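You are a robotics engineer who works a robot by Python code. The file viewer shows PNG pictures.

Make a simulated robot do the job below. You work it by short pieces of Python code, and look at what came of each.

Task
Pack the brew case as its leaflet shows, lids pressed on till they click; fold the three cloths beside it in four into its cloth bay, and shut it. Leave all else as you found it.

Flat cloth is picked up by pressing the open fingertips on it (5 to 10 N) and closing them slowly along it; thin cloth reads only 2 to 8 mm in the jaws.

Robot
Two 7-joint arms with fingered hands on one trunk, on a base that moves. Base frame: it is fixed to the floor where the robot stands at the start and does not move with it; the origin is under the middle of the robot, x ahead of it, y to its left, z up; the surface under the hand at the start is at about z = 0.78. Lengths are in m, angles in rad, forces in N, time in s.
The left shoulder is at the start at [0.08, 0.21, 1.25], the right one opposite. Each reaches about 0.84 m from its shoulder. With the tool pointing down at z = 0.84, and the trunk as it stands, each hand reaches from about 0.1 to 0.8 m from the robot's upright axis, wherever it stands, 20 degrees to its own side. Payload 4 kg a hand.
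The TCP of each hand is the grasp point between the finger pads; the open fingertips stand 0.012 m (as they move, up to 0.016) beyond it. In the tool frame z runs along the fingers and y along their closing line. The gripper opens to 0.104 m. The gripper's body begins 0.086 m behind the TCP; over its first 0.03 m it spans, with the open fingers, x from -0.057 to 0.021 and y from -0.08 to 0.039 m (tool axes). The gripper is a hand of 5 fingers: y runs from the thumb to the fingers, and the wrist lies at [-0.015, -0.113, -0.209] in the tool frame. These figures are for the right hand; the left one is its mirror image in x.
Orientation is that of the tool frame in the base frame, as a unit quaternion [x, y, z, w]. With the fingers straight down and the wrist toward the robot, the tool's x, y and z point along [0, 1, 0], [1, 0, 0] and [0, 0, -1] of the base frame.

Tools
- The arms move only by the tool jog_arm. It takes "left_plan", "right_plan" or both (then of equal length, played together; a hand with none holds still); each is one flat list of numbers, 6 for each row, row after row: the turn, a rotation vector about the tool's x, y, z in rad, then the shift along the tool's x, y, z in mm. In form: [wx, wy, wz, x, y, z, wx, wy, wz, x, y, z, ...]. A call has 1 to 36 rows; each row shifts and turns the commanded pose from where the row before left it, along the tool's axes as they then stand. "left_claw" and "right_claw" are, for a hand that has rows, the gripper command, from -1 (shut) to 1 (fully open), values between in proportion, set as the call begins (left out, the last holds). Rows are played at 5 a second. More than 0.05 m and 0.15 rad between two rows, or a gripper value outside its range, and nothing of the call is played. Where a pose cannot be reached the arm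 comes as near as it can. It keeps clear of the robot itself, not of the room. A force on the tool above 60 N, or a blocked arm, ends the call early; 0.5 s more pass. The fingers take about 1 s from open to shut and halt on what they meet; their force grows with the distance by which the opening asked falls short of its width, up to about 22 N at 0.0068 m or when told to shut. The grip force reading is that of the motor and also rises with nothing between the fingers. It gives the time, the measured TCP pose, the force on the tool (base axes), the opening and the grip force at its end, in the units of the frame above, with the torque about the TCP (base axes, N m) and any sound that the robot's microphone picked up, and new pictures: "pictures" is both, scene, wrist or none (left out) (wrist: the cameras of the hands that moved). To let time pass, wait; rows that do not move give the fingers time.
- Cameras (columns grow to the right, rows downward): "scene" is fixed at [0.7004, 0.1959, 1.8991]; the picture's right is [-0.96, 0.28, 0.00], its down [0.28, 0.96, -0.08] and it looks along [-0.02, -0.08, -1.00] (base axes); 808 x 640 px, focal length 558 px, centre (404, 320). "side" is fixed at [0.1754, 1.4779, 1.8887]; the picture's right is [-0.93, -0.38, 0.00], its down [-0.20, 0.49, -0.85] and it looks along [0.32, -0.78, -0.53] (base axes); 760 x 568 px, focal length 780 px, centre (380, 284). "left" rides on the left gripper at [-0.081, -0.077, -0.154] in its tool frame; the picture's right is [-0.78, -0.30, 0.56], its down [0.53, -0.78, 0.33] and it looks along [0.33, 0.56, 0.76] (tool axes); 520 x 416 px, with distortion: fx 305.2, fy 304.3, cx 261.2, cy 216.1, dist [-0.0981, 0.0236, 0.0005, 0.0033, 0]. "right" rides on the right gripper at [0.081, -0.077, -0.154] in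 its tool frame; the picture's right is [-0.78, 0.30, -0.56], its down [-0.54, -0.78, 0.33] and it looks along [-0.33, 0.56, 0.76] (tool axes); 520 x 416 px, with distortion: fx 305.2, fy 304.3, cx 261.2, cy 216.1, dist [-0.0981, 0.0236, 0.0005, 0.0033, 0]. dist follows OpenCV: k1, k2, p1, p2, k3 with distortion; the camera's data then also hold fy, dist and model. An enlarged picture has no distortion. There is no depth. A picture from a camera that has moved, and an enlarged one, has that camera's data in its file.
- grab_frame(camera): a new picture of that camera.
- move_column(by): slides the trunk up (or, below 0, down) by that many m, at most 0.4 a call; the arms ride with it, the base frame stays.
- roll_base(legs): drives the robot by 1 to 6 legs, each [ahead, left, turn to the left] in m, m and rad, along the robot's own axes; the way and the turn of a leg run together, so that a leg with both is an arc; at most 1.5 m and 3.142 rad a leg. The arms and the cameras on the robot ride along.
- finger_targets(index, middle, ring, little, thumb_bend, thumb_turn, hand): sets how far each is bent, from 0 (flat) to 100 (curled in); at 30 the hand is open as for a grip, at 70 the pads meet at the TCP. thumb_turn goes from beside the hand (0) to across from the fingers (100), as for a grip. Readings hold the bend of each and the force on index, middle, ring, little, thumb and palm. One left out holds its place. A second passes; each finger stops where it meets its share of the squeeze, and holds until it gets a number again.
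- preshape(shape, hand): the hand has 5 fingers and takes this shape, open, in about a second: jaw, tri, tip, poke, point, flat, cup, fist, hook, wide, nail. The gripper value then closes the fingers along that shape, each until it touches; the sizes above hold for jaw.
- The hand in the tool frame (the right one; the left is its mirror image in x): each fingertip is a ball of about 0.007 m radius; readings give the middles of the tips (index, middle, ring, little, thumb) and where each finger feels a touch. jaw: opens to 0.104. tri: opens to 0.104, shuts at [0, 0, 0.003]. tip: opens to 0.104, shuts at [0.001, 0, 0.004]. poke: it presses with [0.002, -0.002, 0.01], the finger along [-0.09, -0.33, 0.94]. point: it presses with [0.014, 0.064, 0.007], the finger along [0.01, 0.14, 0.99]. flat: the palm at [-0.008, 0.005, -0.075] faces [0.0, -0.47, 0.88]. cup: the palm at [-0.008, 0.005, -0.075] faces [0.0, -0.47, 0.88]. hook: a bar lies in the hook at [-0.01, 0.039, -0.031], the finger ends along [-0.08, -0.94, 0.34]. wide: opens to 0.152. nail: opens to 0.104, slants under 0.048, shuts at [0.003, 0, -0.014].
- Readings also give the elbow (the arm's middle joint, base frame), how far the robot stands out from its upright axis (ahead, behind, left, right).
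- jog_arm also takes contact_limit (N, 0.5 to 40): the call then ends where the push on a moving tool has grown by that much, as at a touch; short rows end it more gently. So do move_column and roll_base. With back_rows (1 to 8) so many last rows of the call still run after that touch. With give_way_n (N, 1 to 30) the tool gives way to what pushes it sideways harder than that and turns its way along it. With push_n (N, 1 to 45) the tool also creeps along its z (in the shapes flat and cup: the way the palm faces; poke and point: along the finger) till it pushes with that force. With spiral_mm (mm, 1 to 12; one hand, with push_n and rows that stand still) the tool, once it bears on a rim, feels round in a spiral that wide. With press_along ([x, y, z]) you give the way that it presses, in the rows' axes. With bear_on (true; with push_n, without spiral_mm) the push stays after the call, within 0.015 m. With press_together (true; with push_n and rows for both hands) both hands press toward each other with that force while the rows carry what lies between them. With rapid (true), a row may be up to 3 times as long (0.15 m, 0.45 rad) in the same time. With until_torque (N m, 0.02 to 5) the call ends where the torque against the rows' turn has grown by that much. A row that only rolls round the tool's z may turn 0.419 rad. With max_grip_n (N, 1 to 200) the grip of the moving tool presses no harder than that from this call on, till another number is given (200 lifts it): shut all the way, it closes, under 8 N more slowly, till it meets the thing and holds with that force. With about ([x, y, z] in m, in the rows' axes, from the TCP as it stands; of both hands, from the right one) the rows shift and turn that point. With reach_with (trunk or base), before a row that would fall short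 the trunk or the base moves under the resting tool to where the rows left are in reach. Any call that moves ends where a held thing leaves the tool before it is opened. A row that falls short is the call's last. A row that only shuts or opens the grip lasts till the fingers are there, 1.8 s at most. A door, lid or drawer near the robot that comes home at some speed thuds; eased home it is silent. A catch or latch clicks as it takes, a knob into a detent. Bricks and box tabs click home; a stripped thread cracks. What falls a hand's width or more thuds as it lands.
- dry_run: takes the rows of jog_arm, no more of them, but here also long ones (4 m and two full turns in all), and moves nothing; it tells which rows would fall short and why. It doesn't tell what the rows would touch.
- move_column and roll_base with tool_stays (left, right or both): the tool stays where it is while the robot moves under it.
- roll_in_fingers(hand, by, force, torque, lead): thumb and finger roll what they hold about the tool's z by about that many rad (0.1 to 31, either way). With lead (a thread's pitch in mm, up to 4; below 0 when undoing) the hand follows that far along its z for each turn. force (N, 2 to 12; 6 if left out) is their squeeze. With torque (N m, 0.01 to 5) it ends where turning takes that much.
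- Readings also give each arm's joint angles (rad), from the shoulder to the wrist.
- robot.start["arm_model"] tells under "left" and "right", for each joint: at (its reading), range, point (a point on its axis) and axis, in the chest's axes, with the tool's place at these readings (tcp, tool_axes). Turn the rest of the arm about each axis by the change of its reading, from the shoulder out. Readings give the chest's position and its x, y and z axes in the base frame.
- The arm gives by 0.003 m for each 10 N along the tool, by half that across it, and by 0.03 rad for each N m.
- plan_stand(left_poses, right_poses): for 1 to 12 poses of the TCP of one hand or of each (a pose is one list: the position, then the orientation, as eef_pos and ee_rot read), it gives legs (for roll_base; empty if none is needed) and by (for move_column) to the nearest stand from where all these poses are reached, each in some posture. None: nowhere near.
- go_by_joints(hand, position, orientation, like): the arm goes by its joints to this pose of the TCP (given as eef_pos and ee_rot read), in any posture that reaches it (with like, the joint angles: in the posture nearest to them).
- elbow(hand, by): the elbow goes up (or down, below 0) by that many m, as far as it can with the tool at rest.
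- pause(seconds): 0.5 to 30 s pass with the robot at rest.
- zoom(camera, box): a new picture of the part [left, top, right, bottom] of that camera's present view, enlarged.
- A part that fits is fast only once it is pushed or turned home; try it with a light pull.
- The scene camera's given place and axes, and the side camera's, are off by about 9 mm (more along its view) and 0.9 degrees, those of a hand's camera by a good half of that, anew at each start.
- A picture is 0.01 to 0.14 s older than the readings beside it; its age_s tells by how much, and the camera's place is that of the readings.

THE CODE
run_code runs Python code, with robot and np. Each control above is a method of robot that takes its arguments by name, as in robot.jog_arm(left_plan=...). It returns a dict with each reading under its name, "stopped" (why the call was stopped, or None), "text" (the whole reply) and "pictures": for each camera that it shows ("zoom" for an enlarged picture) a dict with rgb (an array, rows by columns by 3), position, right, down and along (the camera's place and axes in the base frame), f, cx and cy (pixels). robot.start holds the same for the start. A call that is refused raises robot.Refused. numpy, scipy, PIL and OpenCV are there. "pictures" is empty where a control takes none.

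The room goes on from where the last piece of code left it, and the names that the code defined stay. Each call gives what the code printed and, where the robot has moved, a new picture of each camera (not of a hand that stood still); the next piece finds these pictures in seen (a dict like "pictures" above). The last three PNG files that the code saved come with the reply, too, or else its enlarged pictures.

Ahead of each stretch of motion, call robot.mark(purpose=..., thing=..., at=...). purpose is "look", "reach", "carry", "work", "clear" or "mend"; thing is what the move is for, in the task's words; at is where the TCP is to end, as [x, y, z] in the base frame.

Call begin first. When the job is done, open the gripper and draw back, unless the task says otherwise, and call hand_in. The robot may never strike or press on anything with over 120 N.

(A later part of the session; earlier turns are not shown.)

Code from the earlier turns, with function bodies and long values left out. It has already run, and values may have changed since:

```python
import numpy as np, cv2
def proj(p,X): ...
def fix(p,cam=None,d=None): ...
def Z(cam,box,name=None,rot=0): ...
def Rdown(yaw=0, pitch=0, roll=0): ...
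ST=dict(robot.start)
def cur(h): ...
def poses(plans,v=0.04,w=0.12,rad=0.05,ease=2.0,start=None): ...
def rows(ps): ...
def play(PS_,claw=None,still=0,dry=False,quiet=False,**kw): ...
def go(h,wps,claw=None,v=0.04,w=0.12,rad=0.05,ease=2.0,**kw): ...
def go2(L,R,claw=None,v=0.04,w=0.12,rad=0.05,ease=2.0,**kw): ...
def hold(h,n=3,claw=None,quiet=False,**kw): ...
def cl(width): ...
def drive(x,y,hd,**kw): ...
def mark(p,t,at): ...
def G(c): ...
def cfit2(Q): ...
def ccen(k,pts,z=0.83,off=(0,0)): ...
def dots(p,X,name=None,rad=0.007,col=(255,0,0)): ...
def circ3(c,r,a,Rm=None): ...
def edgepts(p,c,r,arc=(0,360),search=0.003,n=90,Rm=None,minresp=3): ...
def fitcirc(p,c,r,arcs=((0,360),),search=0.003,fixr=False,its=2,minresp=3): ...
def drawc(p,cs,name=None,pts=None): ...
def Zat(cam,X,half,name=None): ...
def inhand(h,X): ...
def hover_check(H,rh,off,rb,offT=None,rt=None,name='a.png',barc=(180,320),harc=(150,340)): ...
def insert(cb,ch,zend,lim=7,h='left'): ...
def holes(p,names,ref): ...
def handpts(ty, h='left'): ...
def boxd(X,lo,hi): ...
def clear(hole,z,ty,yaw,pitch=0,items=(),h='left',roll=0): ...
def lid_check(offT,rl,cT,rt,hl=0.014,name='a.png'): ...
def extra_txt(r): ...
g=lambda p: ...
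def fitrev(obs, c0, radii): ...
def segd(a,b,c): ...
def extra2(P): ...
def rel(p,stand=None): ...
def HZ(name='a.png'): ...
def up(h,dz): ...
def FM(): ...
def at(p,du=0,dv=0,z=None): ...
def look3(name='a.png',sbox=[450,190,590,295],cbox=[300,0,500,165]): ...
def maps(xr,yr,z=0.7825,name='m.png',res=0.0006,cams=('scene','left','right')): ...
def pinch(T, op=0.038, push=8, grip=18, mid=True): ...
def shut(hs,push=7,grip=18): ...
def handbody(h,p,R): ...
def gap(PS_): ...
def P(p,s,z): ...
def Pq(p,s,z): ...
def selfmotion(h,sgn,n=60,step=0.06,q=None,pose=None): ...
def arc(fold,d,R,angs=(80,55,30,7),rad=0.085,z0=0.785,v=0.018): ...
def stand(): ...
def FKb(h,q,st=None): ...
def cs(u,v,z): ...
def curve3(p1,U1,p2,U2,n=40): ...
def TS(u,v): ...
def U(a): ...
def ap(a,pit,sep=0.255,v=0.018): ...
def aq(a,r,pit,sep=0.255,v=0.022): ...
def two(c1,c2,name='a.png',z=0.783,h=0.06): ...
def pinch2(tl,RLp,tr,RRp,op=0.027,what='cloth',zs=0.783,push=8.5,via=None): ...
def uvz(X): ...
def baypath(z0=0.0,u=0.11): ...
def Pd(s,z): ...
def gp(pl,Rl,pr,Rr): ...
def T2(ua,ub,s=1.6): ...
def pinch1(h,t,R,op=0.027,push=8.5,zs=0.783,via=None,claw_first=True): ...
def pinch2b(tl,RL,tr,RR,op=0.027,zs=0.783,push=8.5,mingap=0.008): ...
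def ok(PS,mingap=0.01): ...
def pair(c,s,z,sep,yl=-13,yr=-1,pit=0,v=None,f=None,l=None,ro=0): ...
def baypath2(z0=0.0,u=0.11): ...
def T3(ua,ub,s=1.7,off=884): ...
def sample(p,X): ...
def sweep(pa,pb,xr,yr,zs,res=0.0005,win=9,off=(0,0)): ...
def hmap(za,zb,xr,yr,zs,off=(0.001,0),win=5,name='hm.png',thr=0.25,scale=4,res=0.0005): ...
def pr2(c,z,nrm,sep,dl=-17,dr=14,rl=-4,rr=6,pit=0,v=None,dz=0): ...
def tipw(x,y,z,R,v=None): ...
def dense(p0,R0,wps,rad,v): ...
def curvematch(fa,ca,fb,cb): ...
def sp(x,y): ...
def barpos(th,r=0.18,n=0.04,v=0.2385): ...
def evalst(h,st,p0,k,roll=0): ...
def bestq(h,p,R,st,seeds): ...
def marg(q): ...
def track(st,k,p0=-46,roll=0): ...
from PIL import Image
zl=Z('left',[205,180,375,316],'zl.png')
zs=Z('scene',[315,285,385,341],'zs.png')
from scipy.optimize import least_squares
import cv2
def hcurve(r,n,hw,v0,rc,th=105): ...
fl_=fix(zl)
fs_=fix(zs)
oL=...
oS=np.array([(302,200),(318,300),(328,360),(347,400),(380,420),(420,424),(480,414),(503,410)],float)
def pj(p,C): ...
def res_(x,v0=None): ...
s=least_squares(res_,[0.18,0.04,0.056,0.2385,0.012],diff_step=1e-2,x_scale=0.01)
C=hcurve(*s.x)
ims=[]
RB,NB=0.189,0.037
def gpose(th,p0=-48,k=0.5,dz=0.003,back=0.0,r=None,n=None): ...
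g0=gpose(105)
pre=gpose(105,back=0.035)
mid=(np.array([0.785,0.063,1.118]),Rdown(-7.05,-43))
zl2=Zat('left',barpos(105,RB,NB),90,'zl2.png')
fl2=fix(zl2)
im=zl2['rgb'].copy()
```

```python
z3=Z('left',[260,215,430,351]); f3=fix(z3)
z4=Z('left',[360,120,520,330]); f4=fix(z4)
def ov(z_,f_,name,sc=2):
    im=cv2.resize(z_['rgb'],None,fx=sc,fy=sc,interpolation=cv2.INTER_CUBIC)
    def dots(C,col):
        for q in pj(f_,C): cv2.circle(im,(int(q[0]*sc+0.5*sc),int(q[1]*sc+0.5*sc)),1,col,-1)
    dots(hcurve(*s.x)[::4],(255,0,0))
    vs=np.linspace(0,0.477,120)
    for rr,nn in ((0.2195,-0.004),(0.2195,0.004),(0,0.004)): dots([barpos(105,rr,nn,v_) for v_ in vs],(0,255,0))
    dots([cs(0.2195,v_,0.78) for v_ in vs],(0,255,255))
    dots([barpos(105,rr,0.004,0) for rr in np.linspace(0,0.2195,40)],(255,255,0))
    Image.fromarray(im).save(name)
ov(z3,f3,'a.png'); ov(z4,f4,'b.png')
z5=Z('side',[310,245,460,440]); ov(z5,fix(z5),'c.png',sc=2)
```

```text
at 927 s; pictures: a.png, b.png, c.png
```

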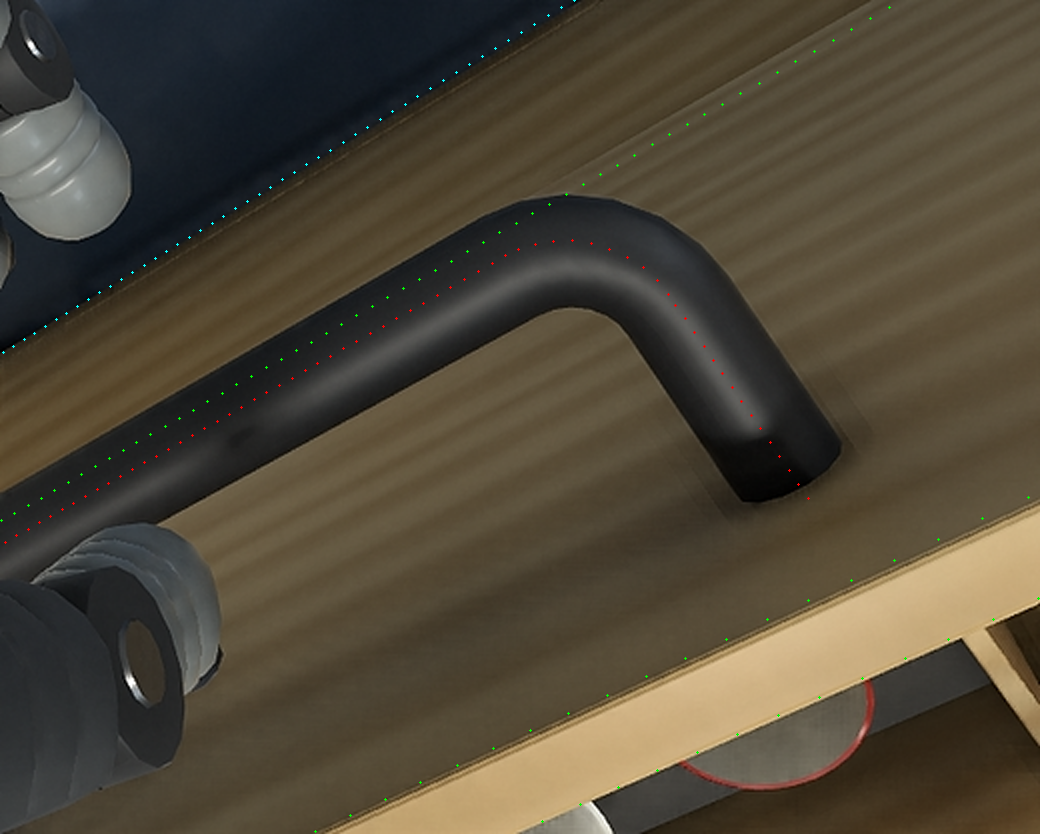

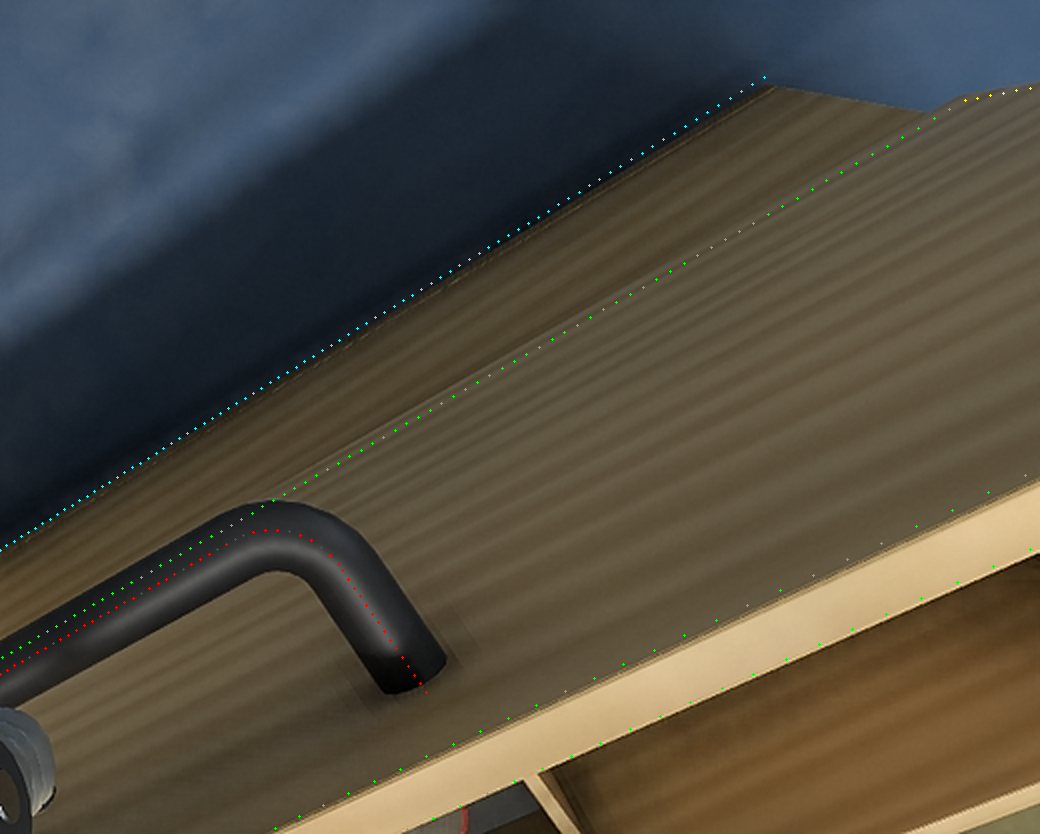

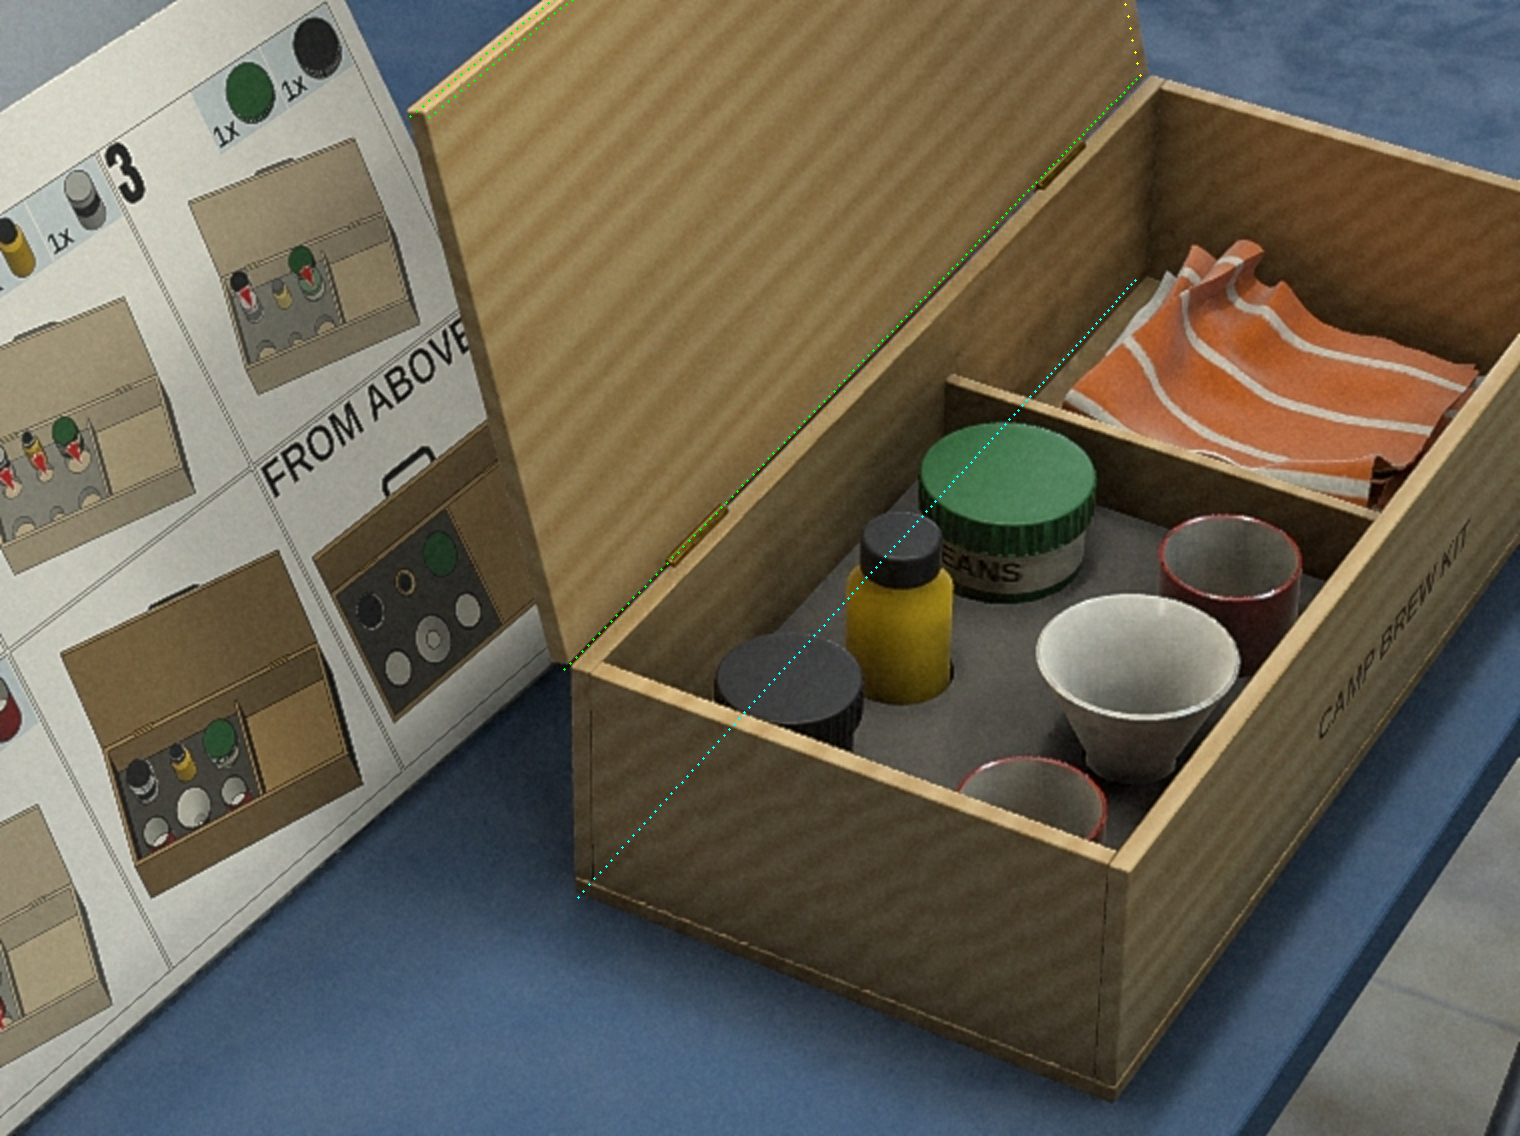

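```python
p_,R_=gpose(105,dz=0.003)
p_=p_+R_.apply([0,-0.001,0])
mark('reach','brew case lid handle',p_)
r=go('left',[(p_,R_,0.012)],ease=1.2)
print(r['stopped'])
if not r['stopped']:
    r=hold('left',4,claw=-1,max_grip_n=12)
    print(r['text'][:900])
z3=Z('left',[205,180,375,316],'a.png')
```

```text
t=929.3 left [0.7585 0.0688 1.0579] ypr [ -6.7 -47.9   0.5] F [-0.1 -0.8 -0.5] w 0.0295 g 0.1 ff [0.1, 0.0, 0.1, 0.1, 0.0, 0.1] el [0.538, 0.092, 1.32]
None
  * left_mean force [-1.17, -1.07, -0.25]
  * right_mean force [0.86, -0.2, -0.85]
t=931.5 left [0.757  0.0696 1.0557] ypr [ -6.5 -48.    0.5] F [-3.  -1.1  1. ] w 0.0018 g 12.3 ff [8.5, 3.8, 0.0, 0.0, 9.8, 0.0] el [0.537, 0.092, 1.318]
clock: 931.5
left_eef_pos: [0.757, 0.0696, 1.0557]
left_ee_rot: [0.683, 0.607, -0.268, -0.306]
left_contact_force: [-3.0, -1.1, 1.0]
left_mean force: [-1.17, -1.07, -0.25]
left_moment: [0.38, 0.04, 0.04]
left_grip_width: 0.0018
left_grip_force: 12.3
left_shape: tri
left_bend: [68.0, 71.0, 100.0, 100.0, 67.0, 100.0]
left_finger forces: [8.5, 3.8, 0.0, 0.0, 9.8, 0.0]
left_fingertips: [[-0.0098, 0.0066, 0.0057], [0.0087, 0.0051, 0.0029], [0.0257, -0.0078, -0.0632], [0.0356, -0.0069, -0.0678], [0.0004, -0.0084, 0.0015]]
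left_touch: [[-0.0104, 0.0039, -0.0037], [0.0086, 0.0027, -0.001], -, -, [-0.0011, -0.0057, -0.0032]]
left_joint angles: [0.442, 1.211, -1.197, 0.482, 1.052, -1.606, -0.117]
left_elbow: [0.537, 0.092, 1.318]
right_eef_pos: [0.6506, -0.6304, 1.0707]
right_ee_rot: [0.393, 0.919, -0.002, -0.002]
right_contact_force: [0.0, 0.2, -1.3]
right_mean force: [0.86, -0.2, -0.85]
right_mo
at 932 s; pictures: scene, left, side, a.png
```

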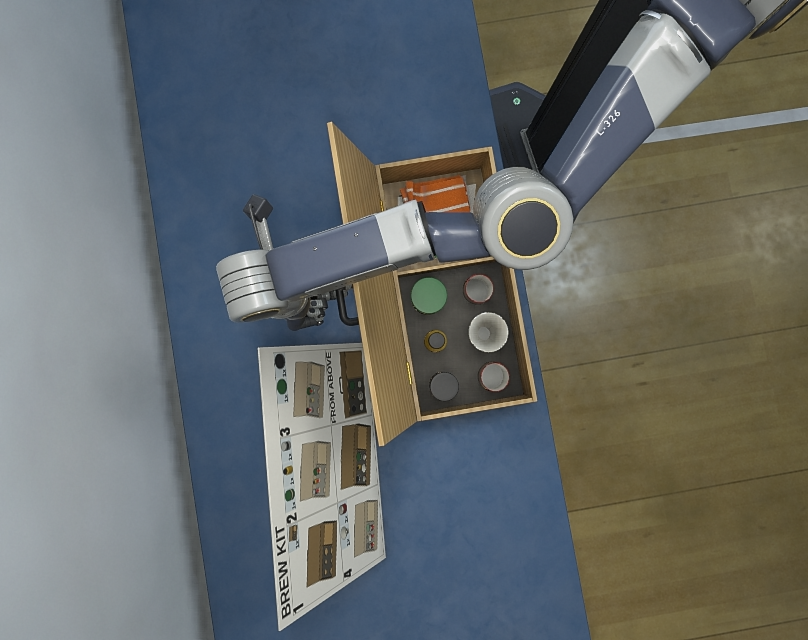

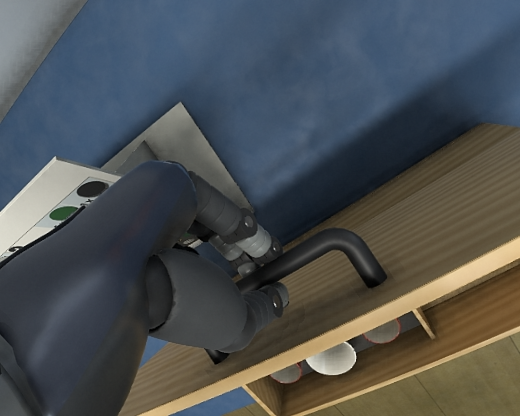

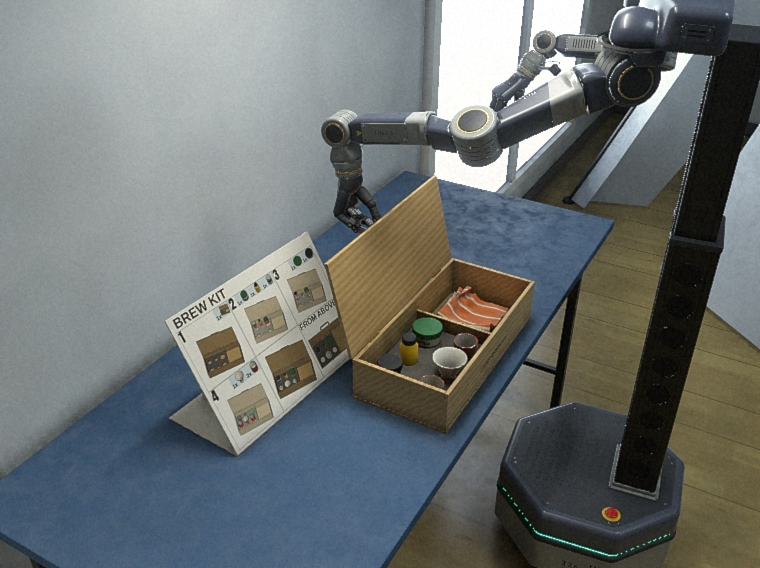

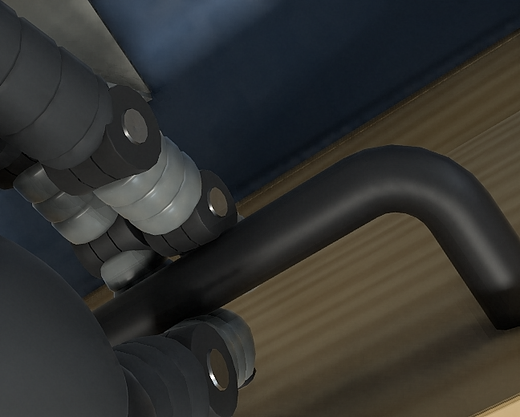

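```python
pc,Rc=cur('left')
offb=np.array([0,-0.001,-0.007])
Xb0=uvz(pc+Rc.apply(offb)); print(Xb0)
HUu,HZz=0.218,0.8855
rad0=np.hypot(Xb0[0]-HUu,Xb0[2]-HZz); a0=np.degrees(np.arctan2(Xb0[2]-HZz,HUu-Xb0[0])); print(rad0,a0)
def arcp(d,dr=0.0):
    a=np.radians(a0-d); R=Rdown(-6.8,-48+0.5*d)
    X=cs(HUu-(rad0+dr)*np.cos(a),Xb0[1],HZz+(rad0+dr)*np.sin(a))
    return X-R.apply(offb),R
mark('work','brew case lid',arcp(104)[0])
ds=[2,5.5,10,15.5,21.5,27.5,33.5,39.5,45,50,53.5,55]
PS={'left':[cur('left')]+[arcp(d,-0.001*min(1,d/20)) for d in ds]}
print(play(PS,dry=True)['text'][:100])
r=play(PS)
print(r['stopped'],r.get('sound'),r['left_touch'],r['left_fingertips'])
```

```text
[0.3037 0.2371 1.0611]
0.1953966478729868 116.01427328392889
dry 12 rows: every row is in reach
every row is in reach
left fingertips at the last pose, as now bent (base frame): [[0.586, 0.081, 1.
t=934.3 left [0.5844 0.0923 1.051 ] ypr [ -6.9 -20.6  -0.1] F [  3.7   1.3 -10.7] w 0.0 g 12.0 ff [11.6, 3.1, 0.0, 0.0, 8.9, 0.1] el [0.2621, 0.159, 1.214]
   off target left [2.9 1.  2.4]
None None [[-0.0108, 0.0061, -0.0058], [0.0087, 0.0044, -0.002], None, None, [-0.001, -0.0056, -0.0042]] [[-0.0105, 0.0068, 0.0053], [0.0078, 0.005, 0.0023], [0.024, -0.0037, -0.0655], [0.0374, -0.0052, -0.0716], [0.0004, -0.0078, 0.0015]]
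at 934 s; pictures: scene, left, side
```

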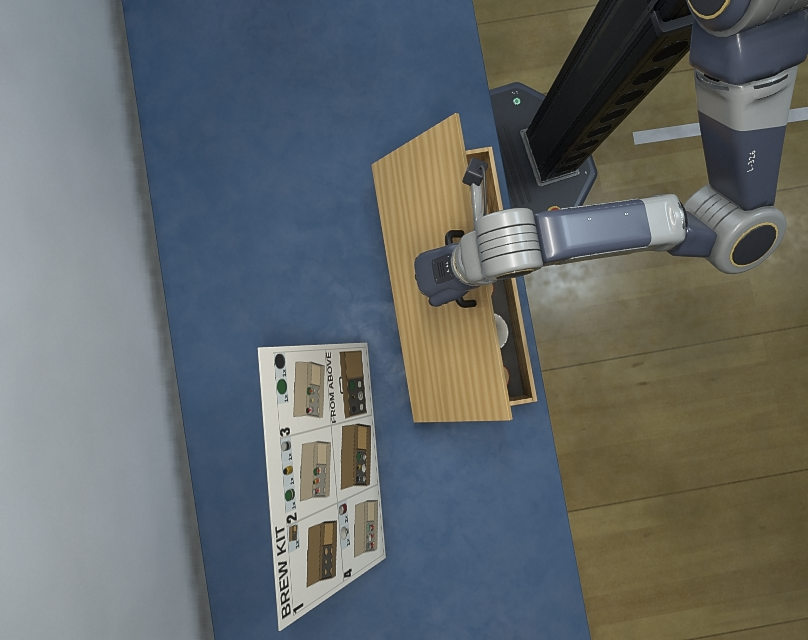

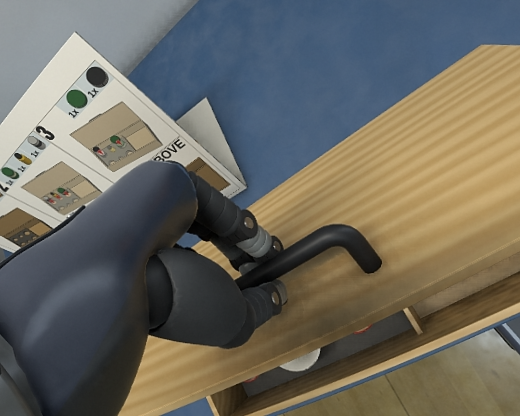

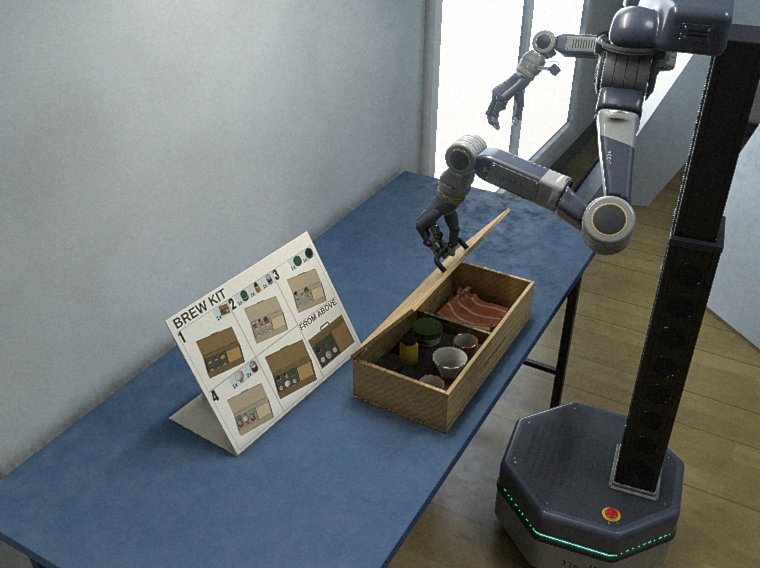

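```python
def state_():
    pc,Rc=cur('left'); X=uvz(pc+Rc.apply(offb))
    rr=np.hypot(X[0]-HUu,X[2]-HZz); a=np.arctan2(X[2]-HZz,HUu-X[0])
    F=np.array(ST['left_contact_force']); Fu=F[0]*np.cos(np.radians(7.05))-F[1]*np.sin(np.radians(7.05))
    Fr=-Fu*np.cos(a)+F[2]*np.sin(a); Ft=-Fu*np.sin(a)-F[2]*np.cos(a)
    print('d %.1f dr %.4f Fr %.1f Ft %.1f'%(a0-np.degrees(a),rr-rad0,Fr,Ft)); return a0-np.degrees(a),rr-rad0,Fr,Ft
d_,dr_,Fr,Ft=state_()
ds=[57,61,66,71,76,80,82]
PS={'left':[cur('left')]+[arcp(d,dr_-0.0035*min(1,(d-54)/12)) for d in ds]}
r=play(PS,still=1)
d_,dr_,Fr,Ft=state_()
print(r['stopped'],r['left_touch'])
if not r['stopped'] and abs(Fr)<8 and r['left_grip_force']>6:
    c_=np.clip(Fr*0.0003,-0.002,0.002)
    ds=[84.5,88,91.5,94.5,96.5,97.5]
    PS={'left':[cur('left')]+[arcp(d,dr_+c_*min(1,(d-82)/8)) for d in ds]}
    r=play(PS,still=1); state_(); print(r['stopped'],r['left_touch'])
zd=Z('side',[330,220,560,440],'zd.png')
```

```text
d 53.9 dr -0.0003 Fr -11.1 Ft 1.9
t=936.3 left [0.5193 0.0998 0.9878] ypr [-6.9 -7.1 -0. ] F [ 3.4  3.2 -5.7] w 0.0022 g 11.8 ff [10.4, 0.8, 0.0, 0.1, 7.4, 0.0] el [0.192, 0.228, 1.359]
   off target left [0.3 0.8 2.2]
d 81.4 dr -0.0027 Fr -5.7 Ft 3.0
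None [[-0.0105, 0.0051, -0.007], [0.0063, 0.0013, -0.0025], None, None, [0.0002, -0.0052, -0.0077]]
t=937.7 left [0.5018 0.1012 0.9514] ypr [-6.9 -1.5 -0.1] F [ 3.6  4.1 -2.8] w 0.0 g 12.2 ff [10.0, 1.6, 0.0, 0.1, 9.2, 0.0] el [0.195, 0.23, 1.365]
   off target left [ 4.  -0.4 12.2]
d 93.6 dr -0.0042 Fr -3.9 Ft 1.4
None [[-0.0093, 0.0026, -0.0073], [0.0083, -0.0006, -0.0024], None, None, [0.0014, -0.0066, -0.0069]]
at 938 s; pictures: scene, left, side, zd.png
```

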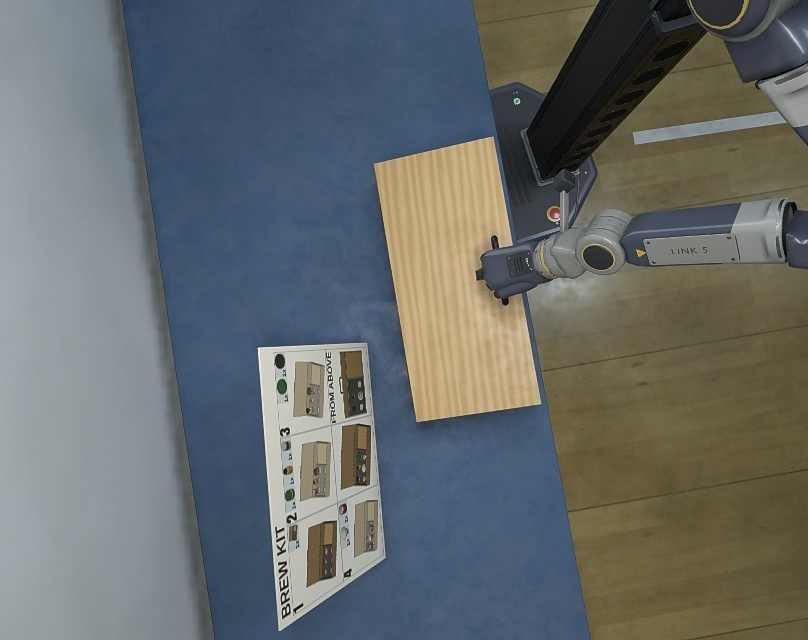

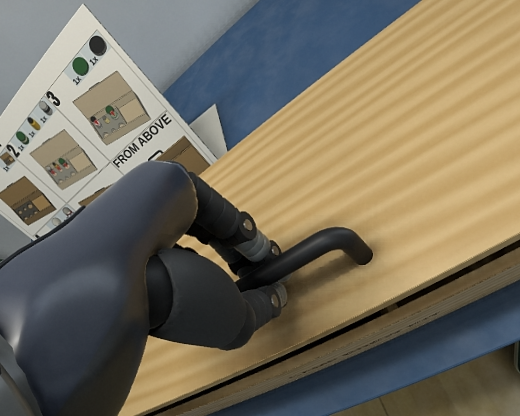

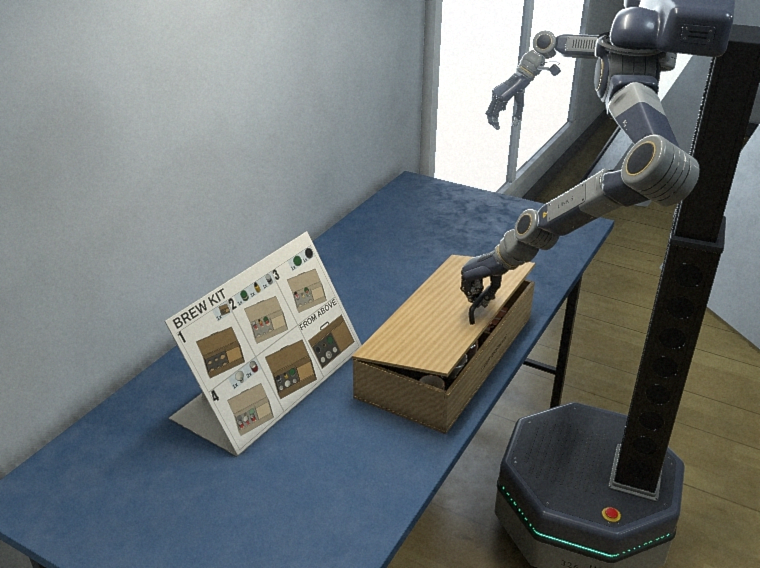

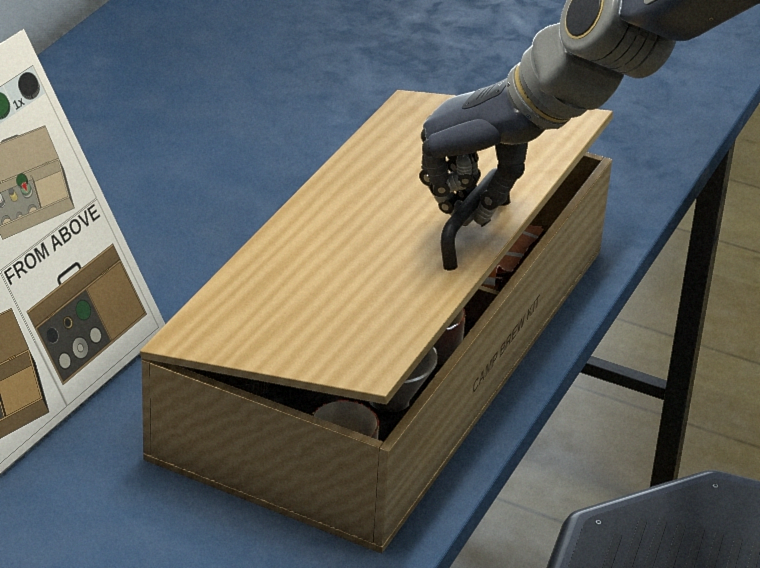

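```python
print(r['text'])
d_,dr_,Fr,Ft=state_()
ds=[95.5,97.5,99.5,101,102.5,103.5,104.5]
PS={'left':[cur('left')]+[arcp(d,dr_-0.001) for d in ds]}
print(play(PS,dry=True)['text'])
print([j['range'] for j in robot.start['arm_model']['left']['joints']] if 'joints' in robot.start['arm_model']['left'] else robot.start['arm_model']['left'])
```

```text
clock: 937.7
left_eef_pos: [0.5018, 0.1012, 0.9514]
left_ee_rot: [0.748, 0.663, -0.009, -0.009]
left_contact_force: [3.6, 4.1, -2.8]
left_moment: [-0.19, 0.22, -0.07]
left_grip_width: 0.0
left_grip_force: 12.2
left_shape: tri
left_bend: [70.0, 72.0, 100.0, 100.0, 68.0, 100.0]
left_finger forces: [10.0, 1.6, 0.0, 0.1, 9.2, 0.0]
left_fingertips: [[-0.0083, 0.0034, 0.0045], [0.0088, 0.0009, 0.0022], [0.024, -0.0037, -0.0655], [0.0374, -0.0052, -0.0716], [0.0011, -0.0083, 0.002]]
left_touch: [[-0.0093, 0.0026, -0.0073], [0.0083, -0.0006, -0.0024], -, -, [0.0014, -0.0066, -0.0069]]
left_joint angles: [1.869, 1.297, -2.548, 1.833, 0.14, -0.248, 0.932]
left_elbow: [0.195, 0.23, 1.365]
left hand out of reach, approached as far as the arm can: row 4 (row 4: joint 1, 3 at its end (1 is at the shoulder); short by 0.003 m and 0.017 rad)
right_eef_pos: [0.6509, -0.6295, 1.0706]
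right_ee_rot: [0.394, 0.919, -0.003, -0.002]
right_contact_force: [-0.9, -0.2, -0.3]
right_moment: [-0.06, 0.06, -0.06]
right_grip_width: 0.046
right_grip_force: 0.1
right_shape: tri
right_bend: [52.0, 53.0, 95.0, 96.0, 52.0, 100.0]
right_finger forces: [0.0, 0.0, 0.0, 0.1, 0.0, 0.0]
right_fingertips: [[0.0081, 0.0301, 0.0041], [-0.0089, 0.0289, 0.0047], [-0.0242, -0.0065, -0.0547], [-0.036, -0.0079, -0.062], [0.0004, -0.031, 0.0027]]
right_joint angles: [1.581, 1.084, -1.62, 1.529, 1.585, -1.075, -0.92]
right_elbow: [0.278, -0.732, 1.291]
left joints allow a turn about the tool's z of: [0.0, 0.0]
trunk travel left (down, up): [-0.806, 0.034]
robot x, y, heading: [0.2146, -0.258, 0.01]
stands out: [0.49, 0.27, 0.56, 0.54]
chest position: [0.2189, -0.2559, 1.4299]
chest axes: [[1.0, 0.0093, -0.0018], [-0.0093, 1.0, -0.0005], [0.0018, 0.0005, 1.0]]
d 93.6 dr -0.0042 Fr -3.9 Ft 1.4
dry 7 rows: left hand would fall short: row 1, 2, 3, 4, 5, 7 (row 1: joint 1, 3 at its end (1 is at the shoulder); short by 0.005 m and 0.017 rad; another posture of the arm reaches the last pose; with reach_with the robot looks for a place from which the rows are in reach)
left hand would fall short: row 1, 2, 3, 4, 5, 7 (row 1: joint 1, 3 at its end (1 is at the shoulder); short by 0.005 m and 0.017 rad; another posture of the arm reaches the last pose; with reach_with the robot looks for a place from which the rows are in reach)
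left fingertips at the last pose, as now bent (base frame): [[0.495, 0.093, 0.909], [0.496, 0.11, 0.911], [0.487, 0.127, 0.978], [0.487, 0.139, 0.984], [0.484, 0.103, 0.91]]
{'at': [0.68539, 1.28212, -0.51976, 1.6797, 0.7957, -2.01795, 0.33004], 'range': [[-1.8675, 1.8675], [-1.15192, 2.16421], [-2.56563, 2.56563], [0.03491, 2.56563], [-2.86234, 2.86234], [-2.00713, 2.00713], [-3.00197, 3.00197]], 'point': [[0.0759, 0.2088, 0.0705], [0.0761, 0.2089, 0.0005], [0.143, 0.2635, -0.0248], [0.289, 0.3956, -0.1007], [0.3134, 0.3558, -0.0144], [0.3989, 0.296, 0.1608], [0.4412, 0.2961, 0.105]], 'axis': [[-0.0031, -0.0009, 1.0], [0.633, -0.7742, 0.0013], [-0.743, -0.6071, 0.2819], [0.4414, -0.761, -0.4755], [-0.4194, 0.2934, -0.8591], [-0.2578, -0.9459, -0.1972], [-0.6035, -0.0018, 0.7974]], 'slides': [False, False, False, False, False, False, False], 'tcp': [0.5129, 0.2814, -0.0482], 'tool_axes': [[-0.0007, 1.0, 0.0017], [1.0, 0.0007, 0.0021], [0.0021, 0.0017, -1.0]]}
at 938 s; pictures: scene, side
```

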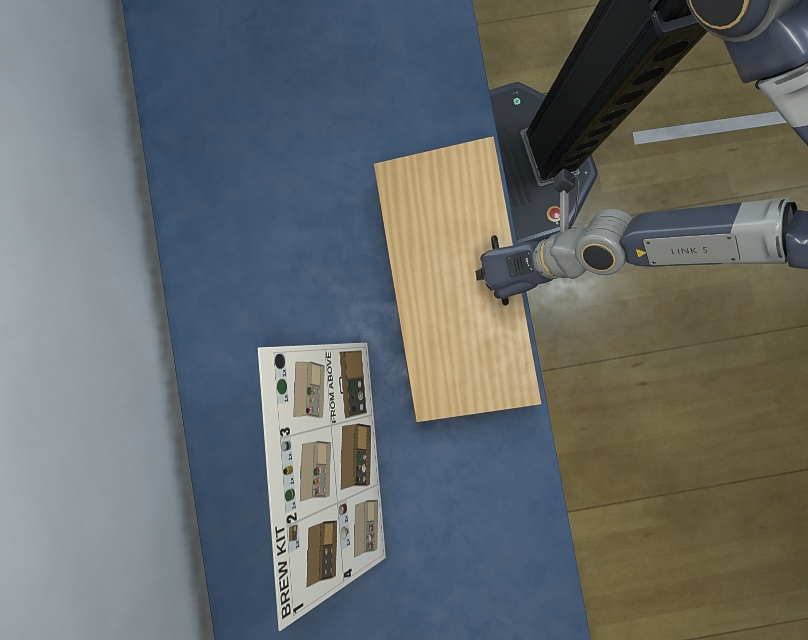

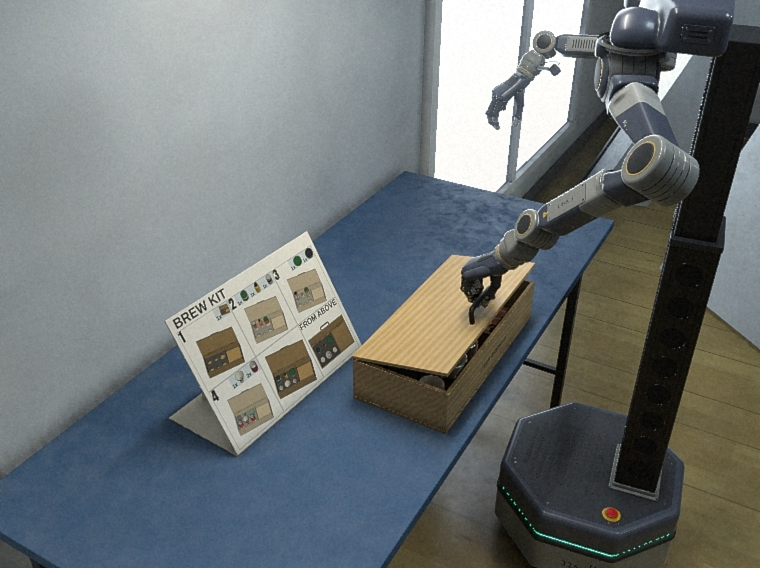

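```python
def arcq(d,dr,pitch):
    a=np.radians(a0-d); R=Rdown(-6.9,pitch)
    X=cs(HUu-(rad0+dr)*np.cos(a),Xb0[1],HZz+(rad0+dr)*np.sin(a))
    return X-R.apply(offb),R
ds=np.array([95,97,99,100.7,102.2,103.4,104.5])
for pf in (-1.5,-4,-7,-10,-14,-18):
    PS={'left':[cur('left')]+[arcq(d,dr_-0.001,-1.5+(pf+1.5)*(d-d_)/(104.5-d_)) for d in ds]}
    print(pf,end=' '); t_=play(PS,dry=True)['text']
```

```text
-1.5 dry 7 rows: left hand would fall short: row 2, 4, 7 (row 2: joint 1, 3 at its end (1 is at the shoulder); short by 0.006 m and 0.0 rad; another posture of the arm reaches the last pose; with reach_with the robot looks for a place from which the rows are in reach)
-4 dry 7 rows: left hand would fall short: row 5 (row 5: joint 1, 3 at its end (1 is at the shoulder); short by 0.006 m and 0.0 rad; another posture of the arm reaches the last pose; with reach_with the robot looks for a place from which the rows are in reach)
-7 dry 7 rows: every row is in reach
-10 dry 7 rows: every row is in reach
-14 dry 7 rows: every row is in reach
-18 dry 7 rows: every row is in reach
at 938 s; pictures: scene, side
```

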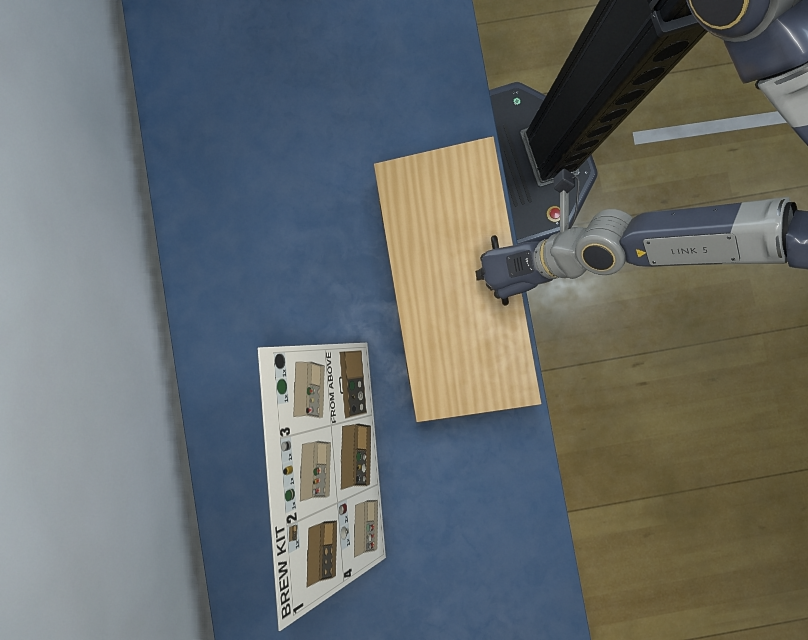

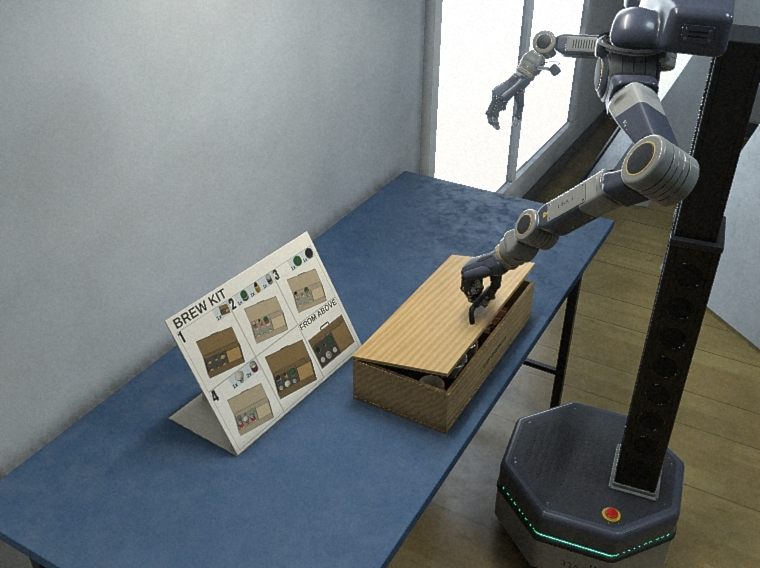

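```python
ds=np.array([94.8,96.2,97.6,99,100.2,101.3,102.2,103,103.7,104.3,104.8])
PS={'left':[cur('left')]+[arcq(d,dr_-0.001,-1.5+(-10+1.5)*(d-d_)/(104.5-d_)) for d in ds]}
mark('work','brew case lid',PS['left'][-1][0])
if 'every row' in play(PS,dry=True)['text']:
    r=play(PS,contact_limit=7)
    state_(); print([l for l in r['text'].split('\n') if not l.startswith(('left_','right_'))])
zd=Z('side',[330,250,560,440],'zd.png')
```

```text
dry 11 rows: every row is in reach
STOPPED: stopped in row 11 (left hand): the force on the tool changed by as much as was asked; the commanded pose now lies on the row's line, as far along as the tool got
t=940.5 left [0.491  0.1022 0.9191] ypr [-6.9 -9.6 -0.3] F [-4.4  1.  -4.7] w 0.0007 g 11.6 ff [7.6, 0.0, 0.0, 0.1, 10.8, 0.0] el [0.234, 0.239, 1.357]
   off target left [ 0.  -0.3  3.7]
d 103.7 dr -0.0043 Fr 3.4 Ft 5.5
['clock: 940.5', "left joints allow a turn about the tool's z of: [0.0, -2.443]", 'trunk travel left (down, up): [-0.806, 0.034]', 'robot x, y, heading: [0.2146, -0.258, 0.01]', 'stands out: [0.49, 0.27, 0.56, 0.54]', 'chest position: [0.218, -0.2562, 1.4307]', 'chest axes: [[1.0, 0.0093, -0.0011], [-0.0093, 1.0, -0.0003], [0.0011, 0.0003, 1.0]]', "stopped in row 11 (left hand): the force on the tool changed by as much as was asked; the commanded pose now lies on the row's line, as far along as the tool got"]
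at 941 s; pictures: scene, left, side, zd.png
```

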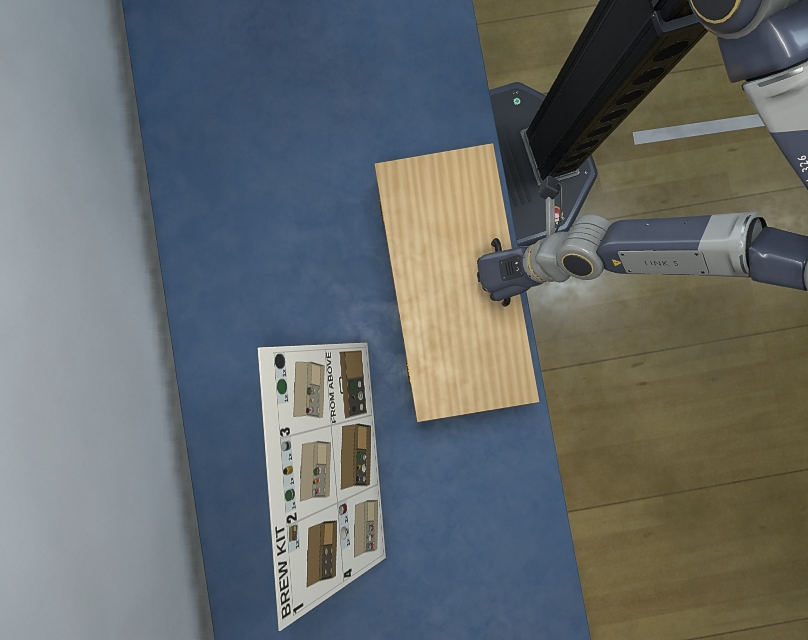

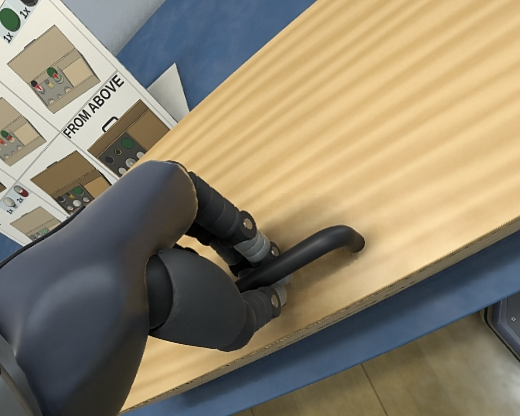

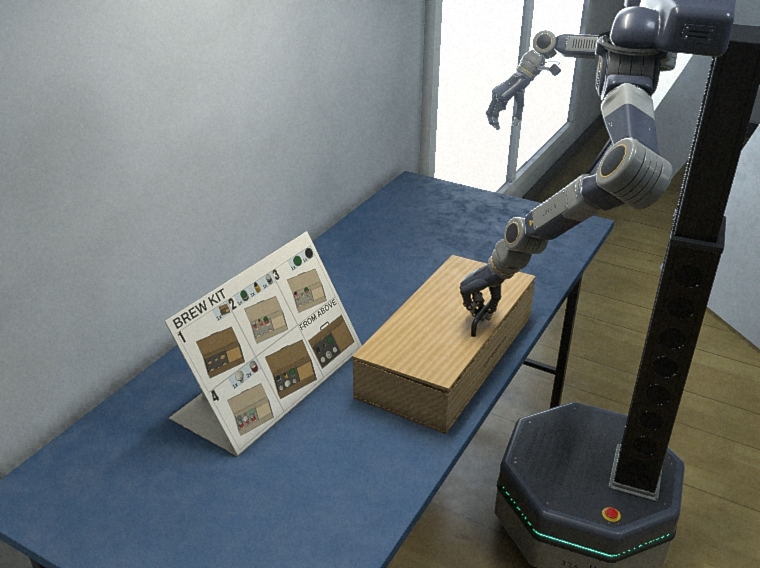

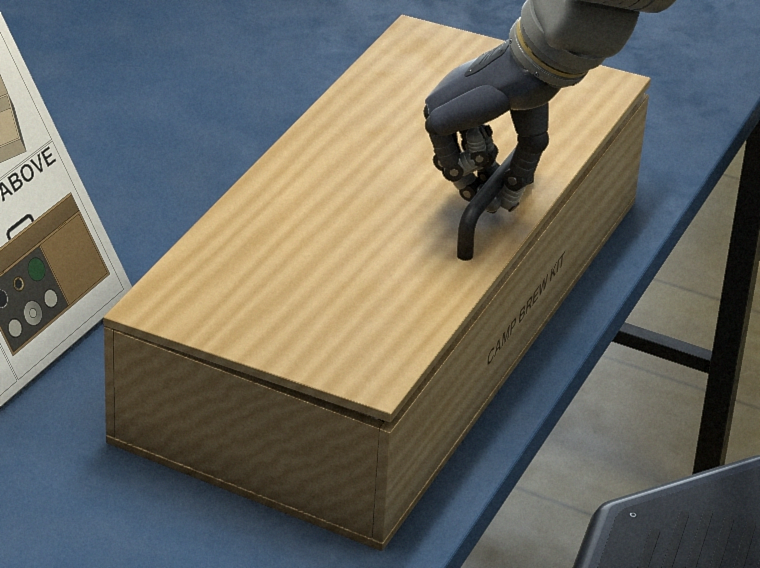

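```python
pc,Rc=cur('left')
PS={'left':[(pc,Rc)]+[(pc+np.array([-0.0025,0.0003,-0.008])*k_/5,Rdown(-6.9,-9.6-2.0*k_/5)) for k_ in range(1,6)]}
mark('work','brew case lid',PS['left'][-1][0])
if 'every row' in play(PS,dry=True)['text']:
    r=play(PS,still=2,contact_limit=11)
    state_(); print([l for l in r['text'].split('\n') if not l.startswith(('left_','right_'))])
zd=Z('side',[340,330,500,440],'zd.png')
```

```text
dry 5 rows: every row is in reach
  * left_mean force [-1.69, 0.89, 3.27]
  * right_mean force [0.37, 0.95, -0.19]
t=942.1 left [0.4894 0.1023 0.9114] ypr [ -6.7 -11.2   0.3] F [-1.9  0.9  2.9] w 0.0 g 11.9 ff [6.0, 0.0, 0.0, 0.0, 10.8, 0.1] el [0.237, 0.238, 1.349]
d 106.1 dr -0.0045 Fr 2.5 Ft -2.5
['clock: 942.1', "left joints allow a turn about the tool's z of: [0.0, -2.094]", 'trunk travel left (down, up): [-0.806, 0.034]', 'robot x, y, heading: [0.2146, -0.258, 0.01]', 'stands out: [0.49, 0.27, 0.56, 0.54]', 'chest position: [0.2178, -0.2567, 1.4305]', 'chest axes: [[1.0, 0.0092, -0.001], [-0.0092, 1.0, 0.0], [0.001, 0.0, 1.0]]']
at 942 s; pictures: scene, left, side, zd.png
```

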